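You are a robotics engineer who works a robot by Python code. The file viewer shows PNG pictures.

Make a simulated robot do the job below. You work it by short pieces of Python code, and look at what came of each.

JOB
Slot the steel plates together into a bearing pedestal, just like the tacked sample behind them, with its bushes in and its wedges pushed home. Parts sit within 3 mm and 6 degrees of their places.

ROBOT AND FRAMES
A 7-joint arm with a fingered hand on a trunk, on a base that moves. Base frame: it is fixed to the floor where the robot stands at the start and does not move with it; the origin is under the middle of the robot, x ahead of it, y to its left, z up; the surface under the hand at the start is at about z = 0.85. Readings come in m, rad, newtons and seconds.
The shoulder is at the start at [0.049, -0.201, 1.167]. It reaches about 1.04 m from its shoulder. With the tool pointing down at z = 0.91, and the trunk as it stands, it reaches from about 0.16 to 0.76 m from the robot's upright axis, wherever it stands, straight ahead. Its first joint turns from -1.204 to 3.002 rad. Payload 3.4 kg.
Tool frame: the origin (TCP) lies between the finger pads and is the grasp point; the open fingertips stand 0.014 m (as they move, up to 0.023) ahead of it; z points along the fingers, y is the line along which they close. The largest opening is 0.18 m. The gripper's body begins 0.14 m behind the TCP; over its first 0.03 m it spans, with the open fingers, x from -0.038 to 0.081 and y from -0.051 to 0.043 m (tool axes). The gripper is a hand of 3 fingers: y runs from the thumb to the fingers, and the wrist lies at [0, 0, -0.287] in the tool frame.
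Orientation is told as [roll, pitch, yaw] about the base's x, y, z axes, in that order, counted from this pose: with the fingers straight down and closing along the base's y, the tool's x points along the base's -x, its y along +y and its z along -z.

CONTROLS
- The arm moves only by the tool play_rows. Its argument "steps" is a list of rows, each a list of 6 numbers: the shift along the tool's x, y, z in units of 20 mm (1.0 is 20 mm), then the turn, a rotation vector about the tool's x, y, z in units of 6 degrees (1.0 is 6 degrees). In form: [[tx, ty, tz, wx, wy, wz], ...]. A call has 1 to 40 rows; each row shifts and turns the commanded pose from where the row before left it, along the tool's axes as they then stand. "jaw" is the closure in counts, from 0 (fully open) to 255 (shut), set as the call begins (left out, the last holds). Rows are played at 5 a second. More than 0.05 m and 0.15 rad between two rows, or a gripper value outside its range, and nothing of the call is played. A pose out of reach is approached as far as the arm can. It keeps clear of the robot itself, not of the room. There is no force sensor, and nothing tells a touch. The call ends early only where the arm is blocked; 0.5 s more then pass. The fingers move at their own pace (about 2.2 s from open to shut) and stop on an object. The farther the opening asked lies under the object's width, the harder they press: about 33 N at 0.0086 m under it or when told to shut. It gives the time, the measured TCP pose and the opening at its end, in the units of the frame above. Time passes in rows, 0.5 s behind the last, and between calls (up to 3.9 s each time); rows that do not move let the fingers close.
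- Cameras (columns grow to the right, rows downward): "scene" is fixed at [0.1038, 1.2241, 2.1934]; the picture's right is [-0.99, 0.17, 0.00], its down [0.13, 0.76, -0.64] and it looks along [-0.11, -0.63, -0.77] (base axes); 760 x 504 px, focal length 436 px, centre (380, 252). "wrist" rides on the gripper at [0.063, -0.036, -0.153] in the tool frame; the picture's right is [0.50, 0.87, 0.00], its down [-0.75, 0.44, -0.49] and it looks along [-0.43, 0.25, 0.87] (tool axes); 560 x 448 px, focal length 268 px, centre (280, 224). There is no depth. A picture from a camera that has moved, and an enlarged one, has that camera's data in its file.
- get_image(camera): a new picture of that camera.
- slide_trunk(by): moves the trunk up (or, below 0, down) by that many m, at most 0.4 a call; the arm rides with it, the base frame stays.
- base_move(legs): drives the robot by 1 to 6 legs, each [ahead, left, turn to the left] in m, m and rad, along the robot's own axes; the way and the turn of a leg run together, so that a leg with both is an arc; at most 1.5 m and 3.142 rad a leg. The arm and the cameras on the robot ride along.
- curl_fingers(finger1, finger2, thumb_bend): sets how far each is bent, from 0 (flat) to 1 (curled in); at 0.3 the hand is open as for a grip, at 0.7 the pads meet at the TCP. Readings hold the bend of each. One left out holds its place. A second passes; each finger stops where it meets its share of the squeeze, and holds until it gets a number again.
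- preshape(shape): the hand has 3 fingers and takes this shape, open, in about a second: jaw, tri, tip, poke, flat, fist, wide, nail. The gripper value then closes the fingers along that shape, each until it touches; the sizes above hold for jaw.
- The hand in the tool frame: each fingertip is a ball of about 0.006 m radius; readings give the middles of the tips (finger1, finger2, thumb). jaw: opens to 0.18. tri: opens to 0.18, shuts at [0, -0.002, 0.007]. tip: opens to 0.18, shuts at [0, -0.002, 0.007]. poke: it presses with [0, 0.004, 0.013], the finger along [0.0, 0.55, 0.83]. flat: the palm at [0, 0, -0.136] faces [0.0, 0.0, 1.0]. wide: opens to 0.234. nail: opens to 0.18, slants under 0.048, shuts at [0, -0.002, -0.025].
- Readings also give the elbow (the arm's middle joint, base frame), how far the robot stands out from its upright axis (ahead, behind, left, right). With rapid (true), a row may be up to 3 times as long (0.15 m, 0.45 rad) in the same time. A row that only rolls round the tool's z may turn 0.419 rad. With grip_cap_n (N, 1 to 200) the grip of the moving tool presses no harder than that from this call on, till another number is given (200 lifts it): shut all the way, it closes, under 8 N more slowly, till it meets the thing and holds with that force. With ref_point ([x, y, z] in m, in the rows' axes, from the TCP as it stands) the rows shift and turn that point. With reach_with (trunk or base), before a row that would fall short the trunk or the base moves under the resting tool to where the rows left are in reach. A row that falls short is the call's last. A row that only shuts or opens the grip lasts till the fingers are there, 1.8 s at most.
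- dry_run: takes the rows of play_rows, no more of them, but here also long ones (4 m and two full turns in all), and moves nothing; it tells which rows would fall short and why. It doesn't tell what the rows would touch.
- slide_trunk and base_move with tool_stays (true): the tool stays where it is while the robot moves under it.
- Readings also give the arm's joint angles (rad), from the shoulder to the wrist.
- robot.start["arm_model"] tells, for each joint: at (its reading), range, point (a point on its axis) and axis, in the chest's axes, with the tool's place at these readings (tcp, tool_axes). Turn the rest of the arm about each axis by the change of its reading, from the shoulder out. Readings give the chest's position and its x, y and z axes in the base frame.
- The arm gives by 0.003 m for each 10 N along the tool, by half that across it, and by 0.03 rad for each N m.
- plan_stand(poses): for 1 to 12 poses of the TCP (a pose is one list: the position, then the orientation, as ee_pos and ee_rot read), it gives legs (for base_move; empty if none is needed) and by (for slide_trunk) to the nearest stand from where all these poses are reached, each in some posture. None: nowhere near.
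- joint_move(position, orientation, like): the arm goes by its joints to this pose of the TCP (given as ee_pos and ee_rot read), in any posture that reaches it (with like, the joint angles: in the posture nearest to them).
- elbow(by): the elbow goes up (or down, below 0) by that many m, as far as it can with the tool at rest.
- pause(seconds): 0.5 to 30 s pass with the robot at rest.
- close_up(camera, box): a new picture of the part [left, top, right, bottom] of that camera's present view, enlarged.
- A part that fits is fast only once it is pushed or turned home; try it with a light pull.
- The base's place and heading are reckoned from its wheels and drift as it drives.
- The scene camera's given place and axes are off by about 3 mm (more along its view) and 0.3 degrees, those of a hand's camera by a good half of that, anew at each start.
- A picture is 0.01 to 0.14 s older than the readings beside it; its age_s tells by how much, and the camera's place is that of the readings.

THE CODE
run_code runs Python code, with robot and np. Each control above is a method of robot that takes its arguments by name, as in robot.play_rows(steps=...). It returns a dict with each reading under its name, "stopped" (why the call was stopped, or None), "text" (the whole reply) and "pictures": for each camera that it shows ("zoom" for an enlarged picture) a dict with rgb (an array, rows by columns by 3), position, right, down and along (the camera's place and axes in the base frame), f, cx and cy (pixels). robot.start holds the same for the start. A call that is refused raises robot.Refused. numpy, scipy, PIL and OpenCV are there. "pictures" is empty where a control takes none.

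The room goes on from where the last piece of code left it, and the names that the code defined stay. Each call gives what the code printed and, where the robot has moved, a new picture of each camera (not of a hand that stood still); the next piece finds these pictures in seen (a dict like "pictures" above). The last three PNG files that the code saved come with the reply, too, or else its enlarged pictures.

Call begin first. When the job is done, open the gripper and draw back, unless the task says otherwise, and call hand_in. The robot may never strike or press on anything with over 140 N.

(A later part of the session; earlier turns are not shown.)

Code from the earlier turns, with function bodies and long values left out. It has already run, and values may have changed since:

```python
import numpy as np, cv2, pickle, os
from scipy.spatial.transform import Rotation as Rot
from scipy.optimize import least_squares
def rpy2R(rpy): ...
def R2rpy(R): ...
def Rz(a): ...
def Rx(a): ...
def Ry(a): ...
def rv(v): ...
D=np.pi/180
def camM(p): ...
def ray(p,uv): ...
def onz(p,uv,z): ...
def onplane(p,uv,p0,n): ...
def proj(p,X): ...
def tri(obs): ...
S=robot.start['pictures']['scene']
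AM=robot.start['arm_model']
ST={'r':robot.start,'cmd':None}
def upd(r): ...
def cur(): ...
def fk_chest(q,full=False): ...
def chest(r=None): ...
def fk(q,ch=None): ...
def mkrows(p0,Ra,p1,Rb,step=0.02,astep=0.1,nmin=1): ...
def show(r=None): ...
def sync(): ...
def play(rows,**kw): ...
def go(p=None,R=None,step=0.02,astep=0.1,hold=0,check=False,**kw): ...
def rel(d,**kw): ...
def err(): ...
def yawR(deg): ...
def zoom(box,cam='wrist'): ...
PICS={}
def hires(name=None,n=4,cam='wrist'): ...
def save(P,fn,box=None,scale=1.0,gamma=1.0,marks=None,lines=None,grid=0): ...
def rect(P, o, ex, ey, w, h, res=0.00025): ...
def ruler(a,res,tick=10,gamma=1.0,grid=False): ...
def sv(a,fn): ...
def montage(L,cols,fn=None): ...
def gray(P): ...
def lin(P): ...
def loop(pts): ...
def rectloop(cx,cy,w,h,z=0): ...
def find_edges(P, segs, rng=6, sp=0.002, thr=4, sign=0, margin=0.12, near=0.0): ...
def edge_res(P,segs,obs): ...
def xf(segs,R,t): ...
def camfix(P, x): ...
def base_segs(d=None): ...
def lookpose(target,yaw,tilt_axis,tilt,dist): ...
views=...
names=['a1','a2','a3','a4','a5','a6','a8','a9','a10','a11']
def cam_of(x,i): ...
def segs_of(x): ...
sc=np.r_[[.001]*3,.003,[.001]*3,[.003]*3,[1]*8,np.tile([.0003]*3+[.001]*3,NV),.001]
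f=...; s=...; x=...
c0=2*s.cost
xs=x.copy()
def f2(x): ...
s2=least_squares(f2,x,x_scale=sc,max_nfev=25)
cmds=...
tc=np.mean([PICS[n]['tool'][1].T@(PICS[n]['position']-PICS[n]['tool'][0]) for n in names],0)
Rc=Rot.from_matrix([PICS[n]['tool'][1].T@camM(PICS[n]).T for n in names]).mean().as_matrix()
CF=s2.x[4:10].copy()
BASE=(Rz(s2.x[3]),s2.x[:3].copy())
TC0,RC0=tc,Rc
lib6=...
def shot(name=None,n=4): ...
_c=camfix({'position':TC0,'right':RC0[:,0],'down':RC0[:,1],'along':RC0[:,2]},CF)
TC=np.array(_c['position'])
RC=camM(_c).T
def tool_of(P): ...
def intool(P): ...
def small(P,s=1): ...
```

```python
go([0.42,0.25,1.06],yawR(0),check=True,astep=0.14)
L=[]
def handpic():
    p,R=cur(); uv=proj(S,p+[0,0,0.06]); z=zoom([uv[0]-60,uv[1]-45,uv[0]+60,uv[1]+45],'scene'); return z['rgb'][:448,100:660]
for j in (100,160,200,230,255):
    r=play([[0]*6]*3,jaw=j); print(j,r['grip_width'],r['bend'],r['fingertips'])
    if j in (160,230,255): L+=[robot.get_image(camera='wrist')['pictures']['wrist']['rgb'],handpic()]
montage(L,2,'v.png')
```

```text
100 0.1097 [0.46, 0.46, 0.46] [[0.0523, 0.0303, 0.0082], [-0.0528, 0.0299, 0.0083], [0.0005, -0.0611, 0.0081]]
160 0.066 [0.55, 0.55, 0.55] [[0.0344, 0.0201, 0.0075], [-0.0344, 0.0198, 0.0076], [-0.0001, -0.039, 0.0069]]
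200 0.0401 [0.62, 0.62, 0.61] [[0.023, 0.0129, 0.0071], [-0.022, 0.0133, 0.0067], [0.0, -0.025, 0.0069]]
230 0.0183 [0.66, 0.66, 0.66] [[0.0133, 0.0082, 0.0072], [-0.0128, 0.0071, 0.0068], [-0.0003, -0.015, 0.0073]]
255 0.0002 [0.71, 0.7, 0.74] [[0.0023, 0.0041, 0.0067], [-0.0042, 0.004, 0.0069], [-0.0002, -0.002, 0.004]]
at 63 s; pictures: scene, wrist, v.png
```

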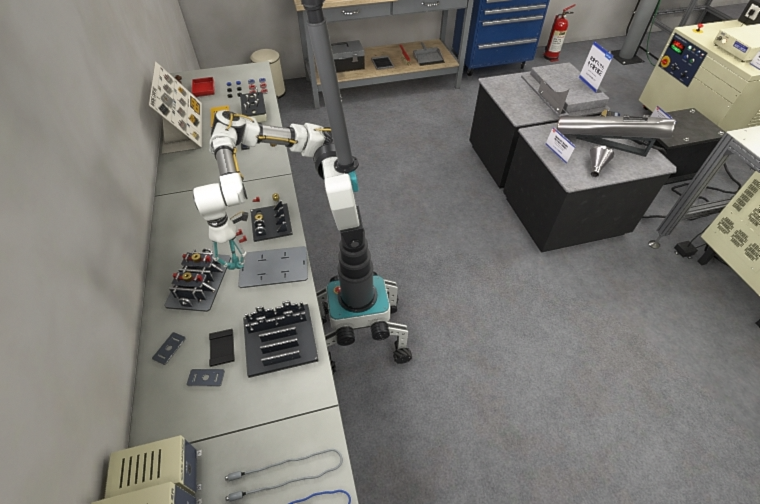

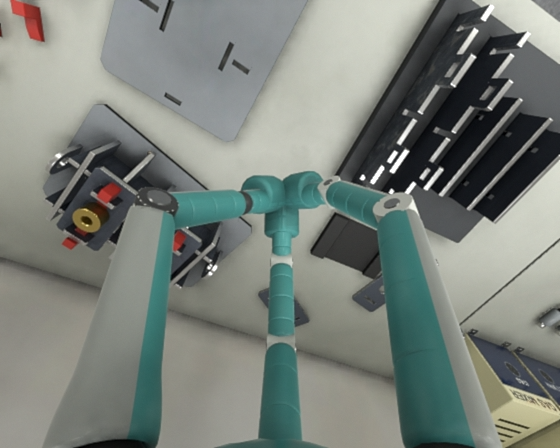

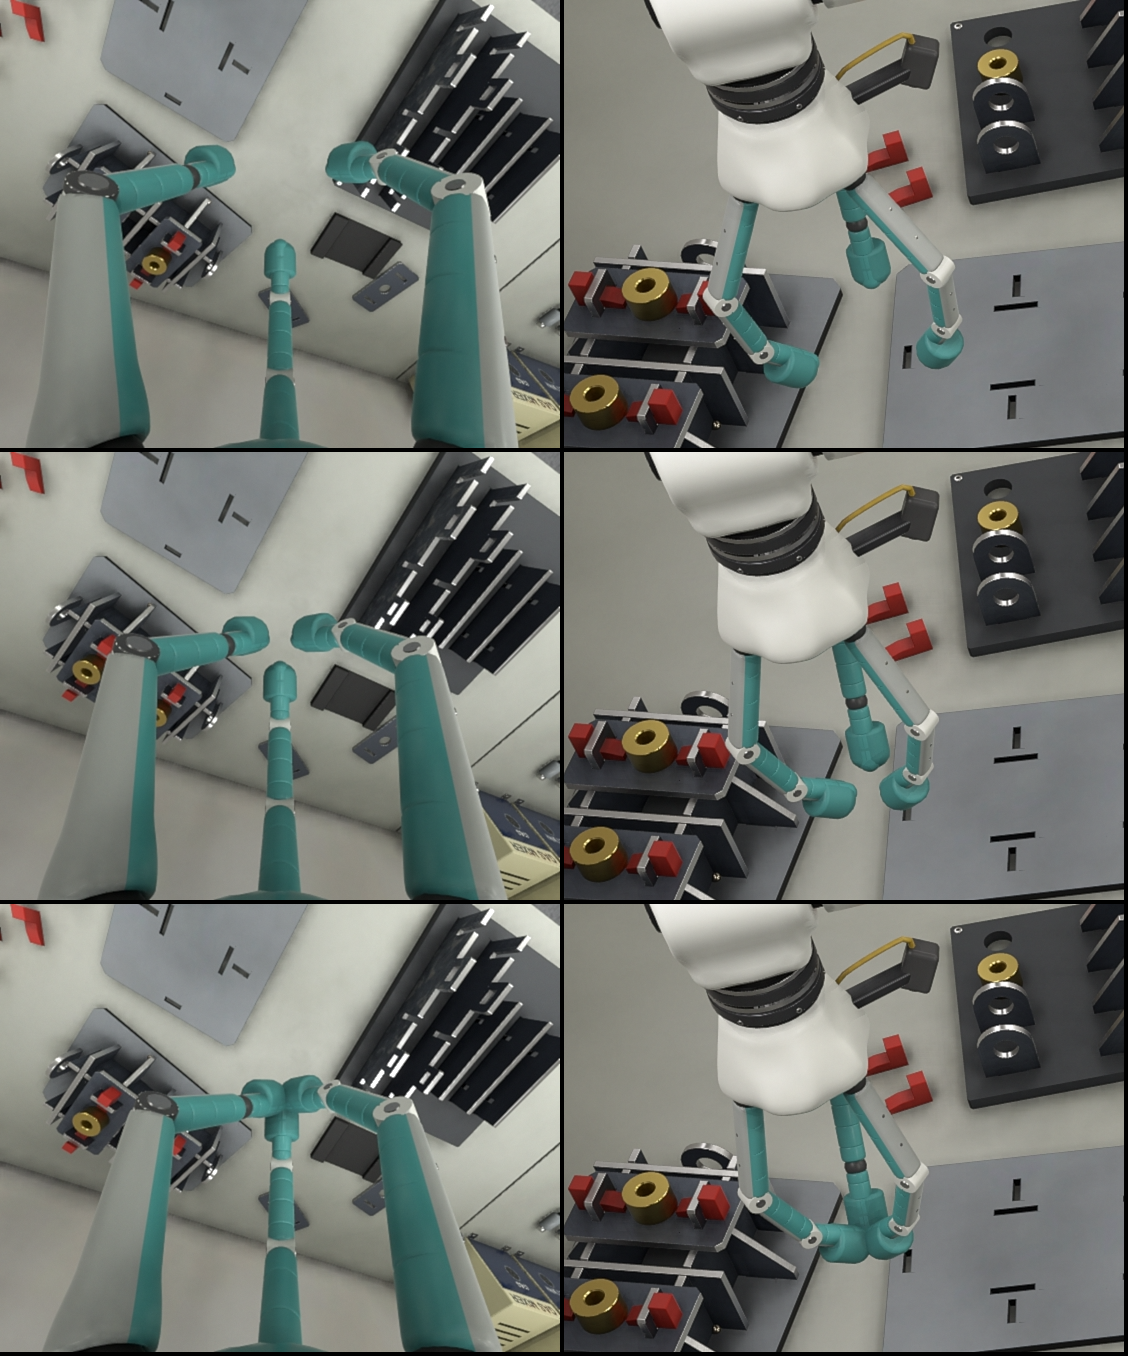

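```python
L=[]
def prof():
    P=shot(None,2); T=intool(P)
    return ruler(rect(T,[0,-0.03,-0.02],[0,1,0],[0,0,1],0.11,0.10,0.00025),0.00025,10,grid=True)
for sh in ('jaw','tri','tip','nail'):
    r=upd(robot.preshape(shape=sh))
    for j in (190,232):
        r=play([[0]*6]*3,jaw=j); print(sh,j,r['grip_width'],r['bend'],r['fingertips'])
        L.append(prof())
montage(L,4,'v.png')
```

```text
jaw 190 0.0445 [0.6, 0.6, 0.6] [[0.0251, 0.0144, 0.0061], [-0.0253, 0.0133, 0.0068], [-0.0001, -0.0296, 0.0068]]
jaw 232 0.0166 [0.66, 0.66, 0.66] [[0.0131, 0.0073, 0.0069], [-0.0122, 0.0071, 0.0061], [-0.0001, -0.0141, 0.0068]]
tri 190 0.0455 [0.6, 0.6, 0.6] [[0.0259, 0.014, 0.0067], [-0.0248, 0.014, 0.0062], [-0.0005, -0.0295, 0.0065]]
tri 232 0.0171 [0.67, 0.67, 0.66] [[0.0125, 0.0072, 0.0074], [-0.0115, 0.0071, 0.0073], [-0.0001, -0.015, 0.0066]]
tip 190 0.0445 [0.6, 0.6, 0.6] [[0.025, 0.0144, 0.0071], [-0.0261, 0.0146, 0.0067], [0.0, -0.0295, 0.008]]
tip 232 0.017 [0.67, 0.66, 0.66] [[0.0124, 0.0067, 0.0074], [-0.0117, 0.0077, 0.0074], [-0.0002, -0.015, 0.0065]]
nail 190 0.0458 [0.64, 0.64, 0.48] [[0.025, 0.0154, -0.0251], [-0.0244, 0.0142, -0.0256], [-0.0003, -0.0289, -0.0255]]
nail 232 0.016 [0.72, 0.72, 0.48] [[0.0118, 0.006, -0.0252], [-0.0128, 0.0067, -0.0243], [0.0001, -0.0141, -0.0247]]
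at 83 s; pictures: scene, wrist, v.png
```

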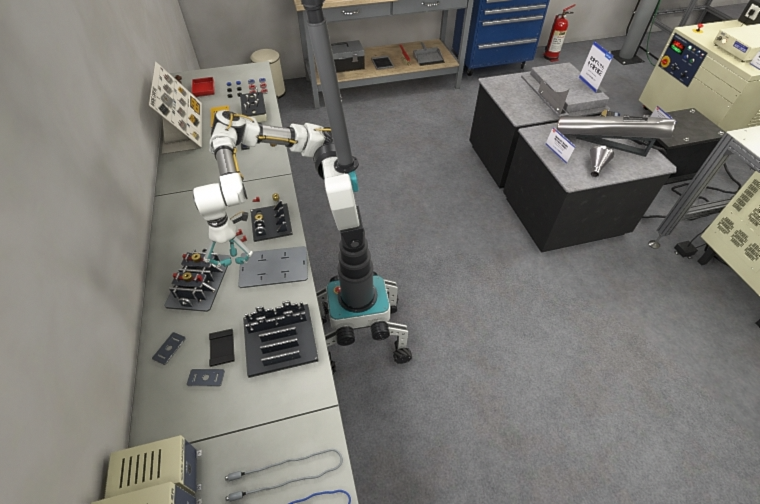

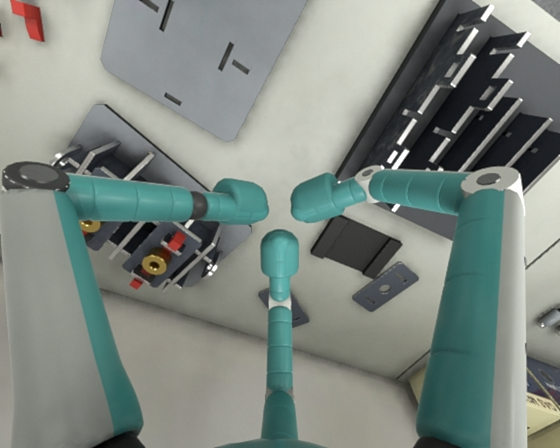

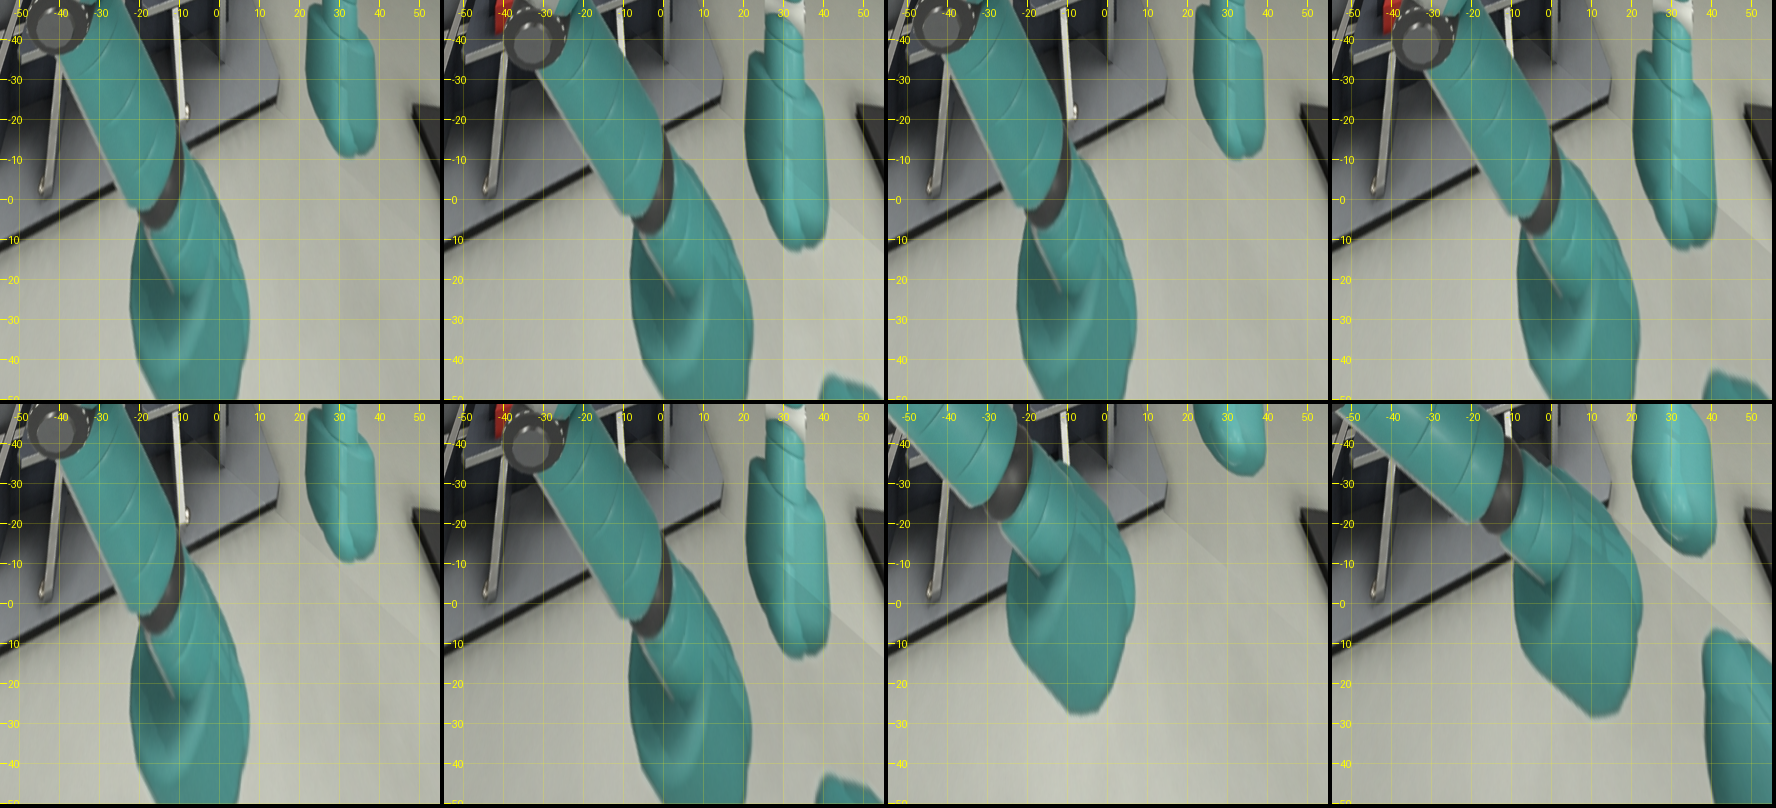

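```python
upd(robot.preshape(shape='jaw'))
p=np.array([0.40,0.33,1.15]); v=p-S['position']; v/=np.linalg.norm(v)
zt=np.array([0,0,-1.])-v*(-v[2]); zt/=np.linalg.norm(zt)
for sg in (1,-1):
    xt=sg*v; R=np.c_[xt,np.cross(zt,xt),zt]; print(R2rpy(R)/D)
    d=robot.dry_run(steps=mkrows(*ST['cmd'],p,R,0.02,0.14)); print(d['text'])
```

```text
[  0.     -47.9272 108.3291]
every row is in reach
fingertips at the last pose, as now bent (base frame): [[0.371, 0.267, 1.082], [0.337, 0.371, 1.203], [0.49, 0.364, 1.142]]
[  0.      47.9272 -71.6709]
every row is in reach
fingertips at the last pose, as now bent (base frame): [[0.428, 0.401, 1.203], [0.462, 0.297, 1.082], [0.309, 0.304, 1.142]]
at 84 s; pictures: scene, wrist
```

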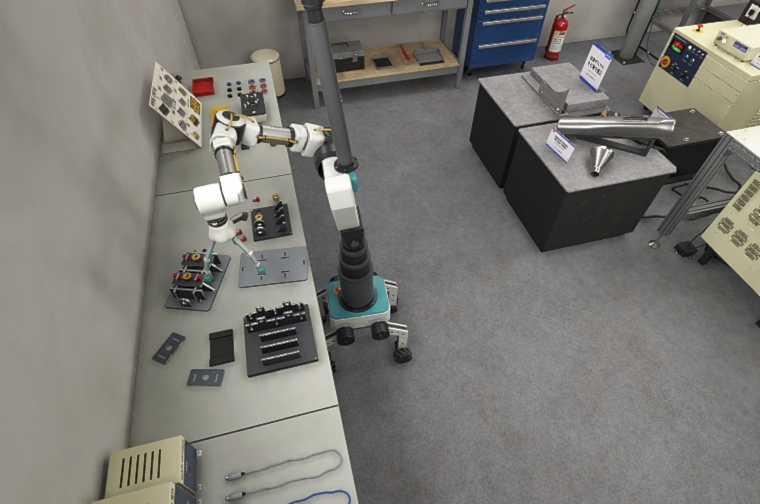

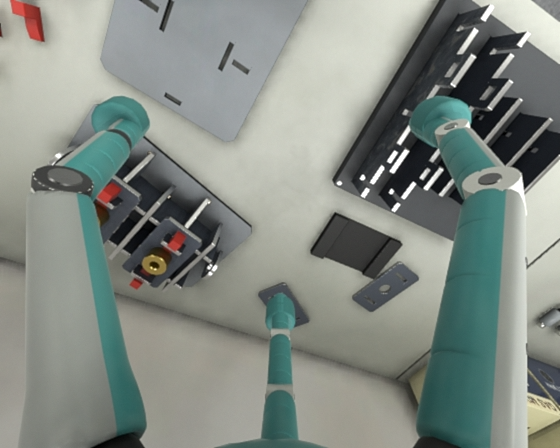

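```python
go(p,R,check=True,astep=0.14); show()
L=[]
def prof2():
    pp,RR=cur(); uv=proj(S,pp-RR[:,2]*0.04); z=zoom([uv[0]-45,uv[1]-30,uv[0]+45,uv[1]+30],'scene')
    return ruler(rect(z,pp-RR[:,2]*0.03-RR[:,1]*0.02,RR[:,1],RR[:,2],0.16,0.12,0.00025),0.00025,10,grid=True)
for sh,js in (('jaw',(140,205,238)),('nail',(190,))):
    r=upd(robot.preshape(shape=sh))
    for j in js:
        r=play([[0]*6]*3,jaw=j); print(sh,j,r['grip_width'],r['bend'],r['fingertips'])
        L.append(prof2())
montage(L,2,'v.png')
```

```text
t 87.7 pos [0.4008 0.3284 1.1464] rpy° [ -0.06  48.13 -71.51] w 0.1799 q [ 2.08  0.16 -1.46  1.78  2.23 -0.84  1.25]  
jaw 140 0.0804 [0.52, 0.52, 0.52] [[0.0401, 0.024, 0.008], [-0.0394, 0.0231, 0.0082], [0.0006, -0.0463, 0.0076]]
jaw 205 0.0356 [0.63, 0.63, 0.62] [[0.0199, 0.0105, 0.007], [-0.0202, 0.0123, 0.0065], [-0.0002, -0.0245, 0.007]]
jaw 238 0.0128 [0.67, 0.67, 0.67] [[0.0106, 0.0056, 0.0072], [-0.0109, 0.0064, 0.0066], [0.0, -0.0118, 0.0074]]
nail 190 0.0451 [0.64, 0.64, 0.48] [[0.0254, 0.015, -0.0254], [-0.0257, 0.0147, -0.025], [-0.0003, -0.0295, -0.0241]]
at 97 s; pictures: scene, wrist, v.png
```

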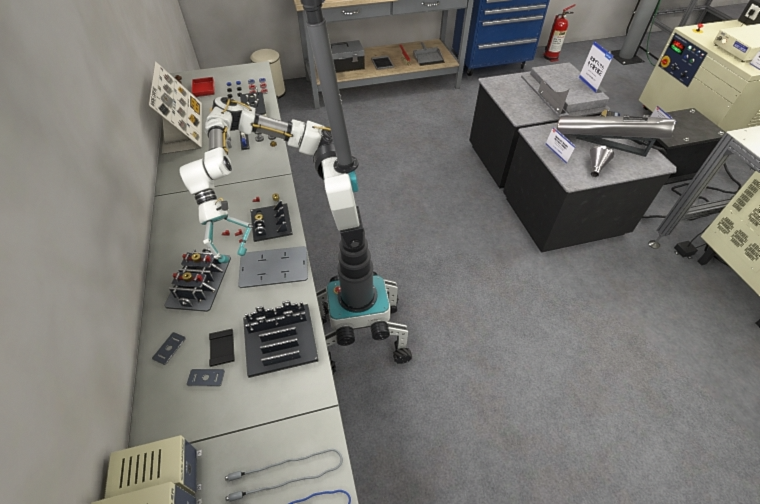

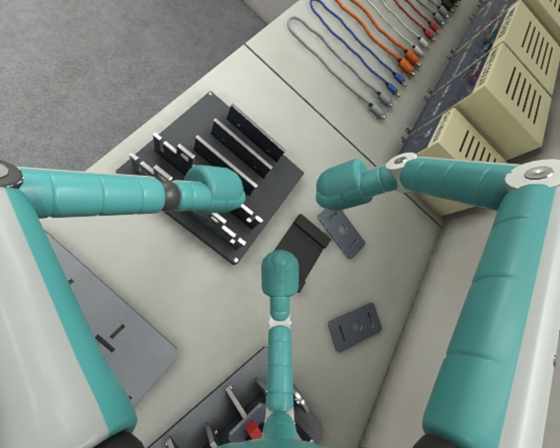

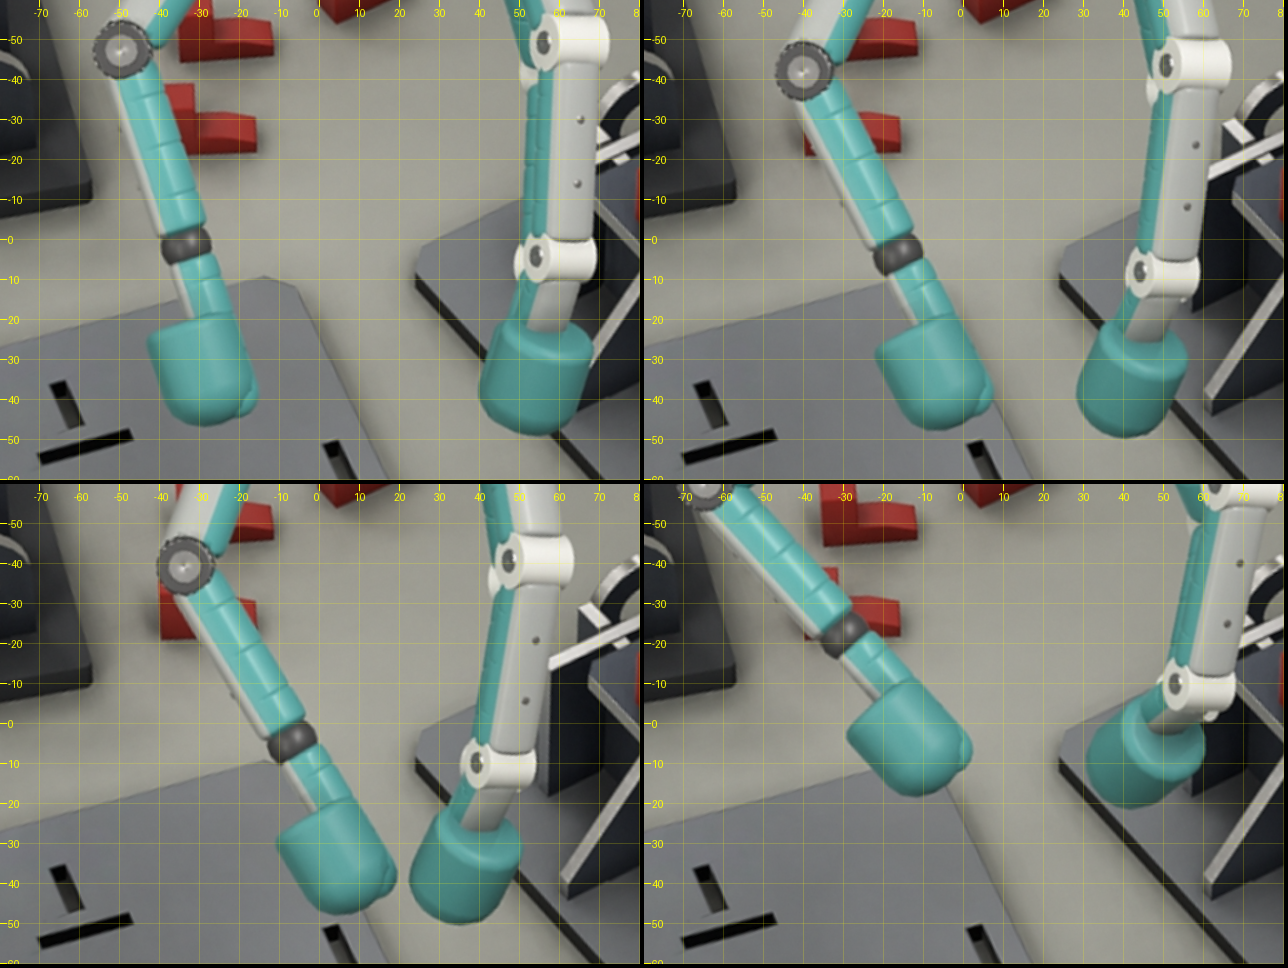

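```python
upd(robot.preshape(shape='jaw'))
go([0.42,0.10,1.08],yawR(0),check=True,astep=0.14,jaw=200); show()
lib7 = r'''
RNG=np.array(AM['range'])
def ik(p,R,q0,ch,w=0.02):
    c,C=ch; pl=C.T@(np.array(p)-c); Rl=C.T@R; mid=RNG.mean(1); half=(RNG[:,1]-RNG[:,0])/2
    def f(q):
        P_,R_=fk_chest(q)
        return np.r_[(P_-pl)*10,Rot.from_matrix(Rl.T@R_).as_rotvec()*3,w*((q-mid)/half)**3]
    s=least_squares(f,np.clip(q0,RNG[:,0]+.01,RNG[:,1]-.01),bounds=(RNG[:,0],RNG[:,1]),max_nfev=60)
    return s.x,np.linalg.norm(s.fun[:6]),np.min(np.minimum(s.x-RNG[:,0],RNG[:,1]-s.x)[:6])
'''
open('lib7.py','w').write(lib7); exec(lib7)
c,C=chest(); q0=np.array(ST['r']['joint angles'])
T=[(0.30,-0.18,0.9),(0.40,-0.28,0.87),(0.21,0.12,0.89),(0.45,0.12,0.89),(0.31,0.37,0.93),(0.31,0.55,0.92),(0.31,0.55,1.02),(0.556,0.544,0.87),(0.69,0.42,0.87)]
for sx,sy in [(-0.1,0.2),(-0.1,0.35),(-0.05,0.35),(-0.1,0.45),(-0.05,0.45)]:
    o=[]
    for t in T:
        q,e,m=ik(t,yawR(0),q0,(c+[sx,sy,0],C)); o.append('%.2f'%m if e<0.01 else ' -- ')
    print(sx,sy,o)
```

```text
t 101.4 pos [0.4213 0.0989 1.077 ] rpy° [ 0.17 -0.11 -0.06] w 0.0378 q [ 2.12  0.25 -1.43  1.96  2.06 -1.63  0.19]  
-0.1 0.2 ['0.12', '0.43', ' -- ', '0.52', '0.47', ' -- ', ' -- ', ' -- ', ' -- ']
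-0.1 0.35 ['0.41', '0.42', ' -- ', '0.47', '0.22', '0.40', '0.40', '0.19', ' -- ']
-0.05 0.35 ['0.29', '0.44', ' -- ', '0.30', '0.09', '0.38', '0.40', '0.30', '0.30']
-0.1 0.45 ['0.53', '0.43', ' -- ', '0.45', '0.09', '0.37', '0.45', '0.48', ' -- ']
-0.05 0.45 ['0.56', '0.42', ' -- ', '0.36', '0.00', '0.25', '0.33', '0.55', '0.48']
at 101 s; pictures: scene, wrist
```

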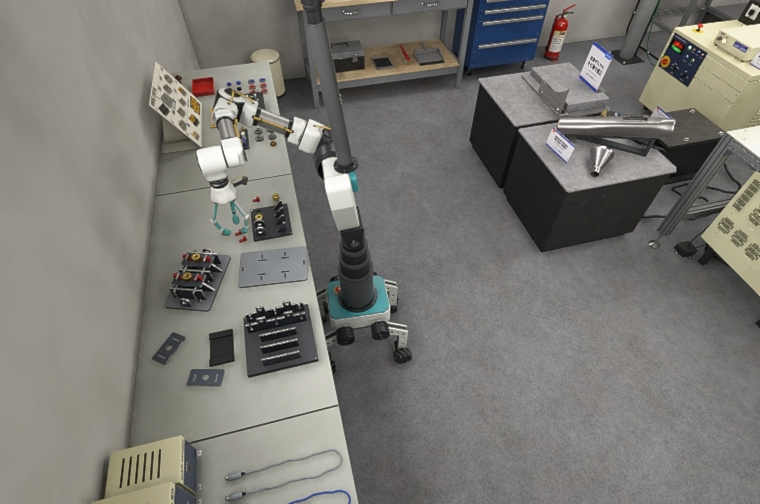

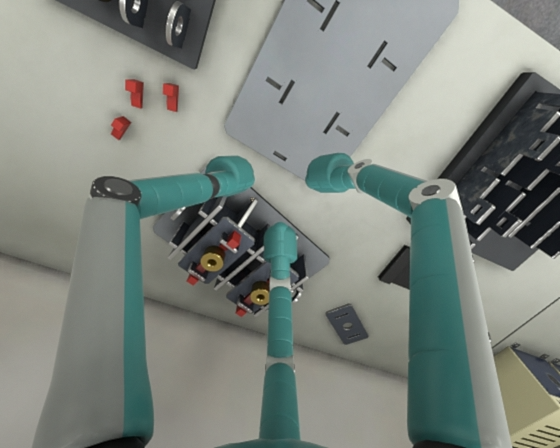

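```python
for sx,sy in [(-0.2,0.2),(-0.2,0.3),(-0.2,0.38),(-0.16,0.35),(-0.24,0.35)]:
    o=[]
    for t in T:
        q,e,m=ik(t,yawR(0),q0,(c+[sx,sy,0],C)); o.append('%.2f'%m if e<0.01 else ' -- ')
    print(sx,sy,o)
```

```text
-0.2 0.2 ['0.39', '0.45', '0.07', '0.52', '0.45', ' -- ', ' -- ', ' -- ', ' -- ']
-0.2 0.3 ['0.37', '0.45', '0.02', '0.51', '0.57', '0.24', '0.23', ' -- ', ' -- ']
-0.2 0.38 ['0.36', '0.44', '0.03', '0.49', '0.47', '0.45', '0.44', ' -- ', ' -- ']
-0.16 0.35 ['0.36', '0.44', ' -- ', '0.50', '0.39', '0.39', '0.39', ' -- ', ' -- ']
-0.24 0.35 ['0.38', '0.44', '0.14', '0.49', '0.55', '0.35', '0.33', ' -- ', ' -- ']
at 101 s; pictures: none, as the robot has not moved
```

```python
print([onz(S,uv,0) for uv in [(543,252),(625,235),(655,245),(402,362)]])
r=upd(robot.base_move(legs=[[-0.25,0,0],[0,0.35,0]])); print(r['text']); sync()
go([0.33,0.14,1.0],yawR(-20),check=True,astep=0.14,hold=2,jaw=60); show()
P=shot('b1'); save(P,'v.png',scale=0.4)
lib8 = r'''
BDIM=[45,35,54,118,5.55,30.5,20.5,20.5]
def fitpose(Ps,segs,R,t,dof='xyzw',rngs=(12,5,3),sign=0,sp=0.002,thr=4,prior=None,near=0.0,verbose=True,mask=None):
    # dof: x y z shifts (base axes), u v w turns about the object's x y z
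    if isinstance(Ps,dict): Ps=[Ps]
    idx=['xyzuvw'.index(k) for k in dof]; x=np.zeros(6); R0_,t0=R.copy(),np.array(t,float)
    pose=lambda x:(R0_@rv(x[3:]),t0+x[:3])
    SG=segs if isinstance(segs[0],list) else [segs]*len(Ps)
    SN=sign if isinstance(sign,list) and isinstance(sign[0],list) else [sign]*len(Ps)
    for rng in rngs:
        obs=[find_edges(P,xf(s,*pose(x)),rng=rng,sign=sn,sp=sp,thr=thr,near=near) for P,s,sn in zip(Ps,SG,SN)]
        if mask is not None: obs=[[o for o in ob if mask(P,o[2])] for P,ob in zip(Ps,obs)]
        def f(y):
            xx=x.copy(); xx[idx]=y
            e=[edge_res(P,xf(s,*pose(xx)),o) for P,s,o in zip(Ps,SG,obs)]
            if prior is not None: e.append((xx/np.array(prior))[idx])
            return np.concatenate(e)
        s=least_squares(f,x[idx],loss='cauchy',f_scale=max(0.7,rng/6),x_scale=np.array([.001]*3+[.01]*3)[idx]); x[idx]=s.x
    if verbose: print('fit d(mm)',np.round(x[:3]*1000,2),'turn°',np.round(x[3:]/D,2),'n',[len(o) for o in obs],'inl %.2f'%np.mean(abs(s.fun)<1.2),'med %.2f'%np.median(abs(s.fun)))
    return pose(x)
def overlay(P,segs,R,t,fn,pad=60,scale=None,gamma=0.7,extra=None):
    Ls=[proj(P,np.array(s)) for s in xf(segs,R,t)]; U=np.concatenate(Ls)
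    lo=np.maximum(U.min(0)-pad,0); hi=np.minimum(U.max(0)+pad,P['rgb'].shape[1::-1])
    scale=scale or min(3,1100/max(hi-lo))
    save(P,fn,box=[*lo,*hi],scale=scale,gamma=gamma,lines=Ls+(extra or []))
def yawof(R): return np.arctan2(R[1,0],R[0,0])/D
'''
open('lib8.py','w').write(lib8); exec(lib8)
sv(ruler(rect(P,BASE[1],BASE[0][:,0],-BASE[0][:,1],0.3,0.2,0.0003),0.0003,20,grid=True),'v2.png')
```

```text
[array([-1.2649, -0.4012,  0.    ]), array([-1.8747, -0.448 ,  0.    ]), array([-2.0242, -0.331 ,  0.    ]), array([-0.1947,  0.2022,  0.    ])]
clock: 106.0
ee_pos: [0.1714, 0.4423, 1.0773]
ee_rot: [0.008, 0.0, -0.006]
grip_width: 0.0381
shape: jaw
bend: [0.61, 0.61, 0.62]
fingertips: [[0.0215, 0.0132, 0.0067], [-0.0222, 0.0131, 0.007], [0.0, -0.0259, 0.0073]]
joint angles: [2.121, 0.248, -1.424, 1.965, 2.065, -1.628, 0.192]
elbow: [0.1404, 0.0831, 1.3308]
trunk travel left (down, up): [-0.269, 0.273]
robot x, y, heading: [-0.2506, 0.3521, -0.006]
stands out: [0.489, 0.274, 0.265, 0.34]
chest position: [-0.2163, 0.3442, 1.1621]
chest axes: [[0.9944, -0.0056, -0.1055], [0.0065, 0.9999, 0.0082], [0.1055, -0.0088, 0.9944]]
t 110.6 pos [0.3326 0.1445 1.0019] rpy° [ -0.29   0.06 -19.71] w 0.1392 q [ 1.91  0.82 -1.59  1.87  1.78 -1.68 -0.17]
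at 111 s; pictures: scene, wrist, v.png, v2.png
```

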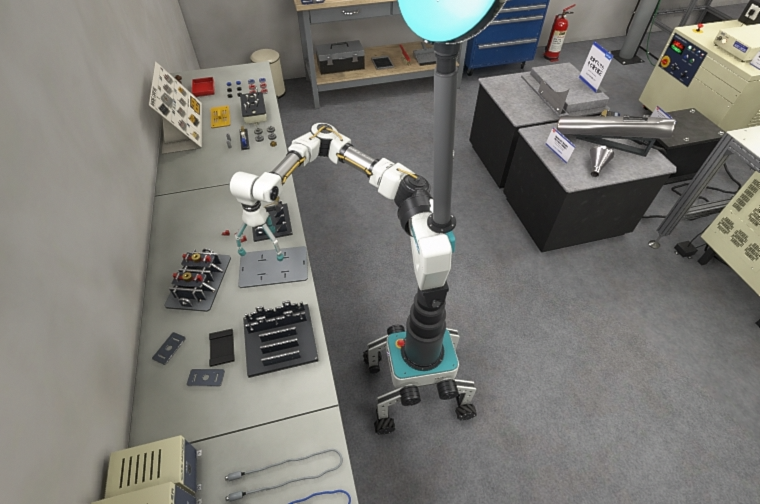

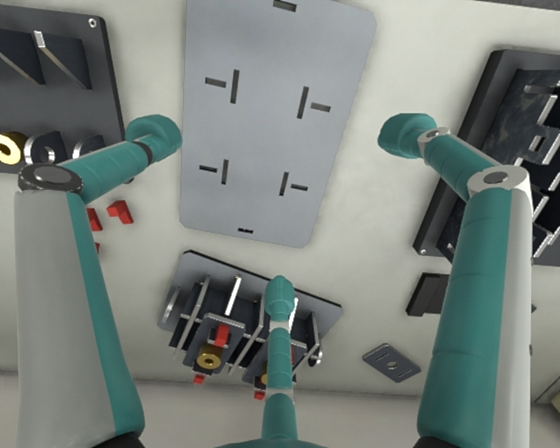

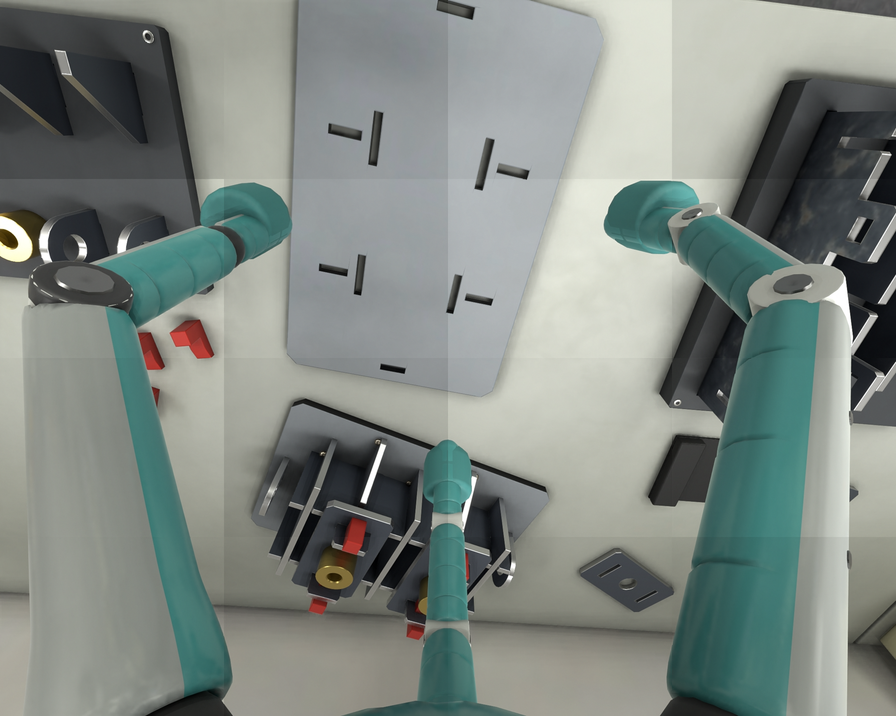

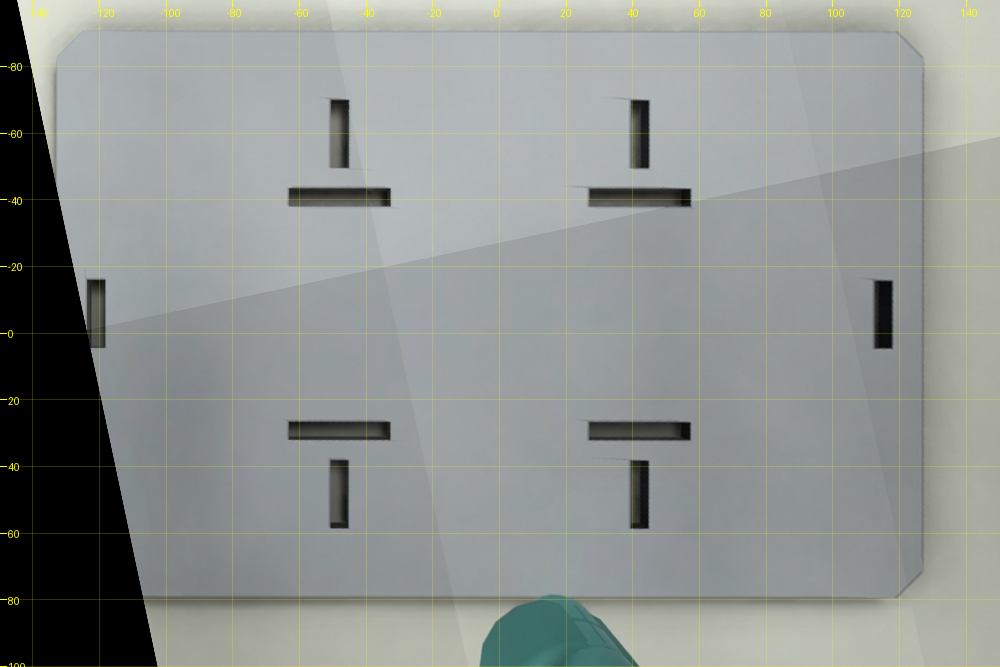

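```python
BASE_OLD=BASE
BASE=fitpose(PICS['b1'],base_segs(BDIM),BASE[0],BASE[1]+BASE[0]@[-0.003,0.0057,0],'xyzw',sign=-1); print(BASE[1],yawof(BASE[0]))
lib9 = r'''
def true(r=None):
    r=r or ST['r']; pe,Re=np.array(r['ee_pos']),rpy2R(r['ee_rot'])
    if 'wrist' in r.get('pictures',{}):
        pc,Rc=tool_of(camfix(r['pictures']['wrist'],CF))
        return .7*pc+.3*pe, Rc@rv(.3*Rot.from_matrix(Rc.T@Re).as_rotvec())
    return pe,Re
def resync():
    # name the present commanded pose by the pose that the tool really has
    ST['cmd']=true()
def goto(p,R,tol=0.0007,tries=2,**kw):
    r=go(p,R,hold=2,**kw)
    for i in range(tries):
        pt,Rt=true()
        if np.linalg.norm(pt-p)<tol and np.linalg.norm(Rot.from_matrix(Rt.T@R).as_rotvec())<0.004: break
        resync(); r=go(p,R,hold=2)
    return r
def terr():
    p,R=true(); pc,Rc=ST['cmd']
    return np.round((p-pc)*1000,1), np.round(Rot.from_matrix(R@Rc.T).as_rotvec()/D,2)
'''
open('lib9.py','w').write(lib9); exec(lib9)
resync()
for nm,p,y in [('g1',[0.34,-0.07,0.98],-120),('g2',[0.33,-0.13,0.98],-30),('g3',[0.36,-0.18,0.98],60)]:
    go(p,yawR(y),check=True,astep=0.14,hold=2,jaw=0); show(); print(terr())
    P=shot(nm); save(P,nm+'.png',box=[450,0,1800,1300],gamma=0.6,grid=100)
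```

```text
fit d(mm) [-0.14  0.09  0.18] turn° [ 0.    0.   -0.06] n [275] inl 0.98 med 0.08
[0.3275 0.1228 0.8579] -1.6791742457891128
t 113.8 pos [ 0.3375 -0.0686  0.9784] rpy° [  -0.11   -0.06 -120.21] w 0.1794 q [ 1.87  1.1  -1.62  1.7   1.68 -1.7   1.13]  
(array([-2.5,  1.4, -1.6]), array([ 0.01,  0.13, -0.21]))
t 116.7 pos [ 0.3291 -0.1281  0.981 ] rpy° [  0.     0.06 -29.97] w 0.1794 q [ 1.81  1.17 -1.52  1.64  1.64 -1.75 -0.58]  
(array([-0.9,  1.9,  1. ]), array([0.03, 0.05, 0.03]))
t 119.9 pos [ 0.3585 -0.1789  0.9799] rpy° [ 0.06 -0.23 59.93] w 0.1794 q [ 1.76  1.1  -1.49  1.4   1.58 -1.76 -2.33]  
(array([-1.5,  1.1, -0.1]), array([ 0.23, -0.07, -0.07]))
at 120 s; pictures: scene, wrist, g1.png, g2.png, g3.png
```

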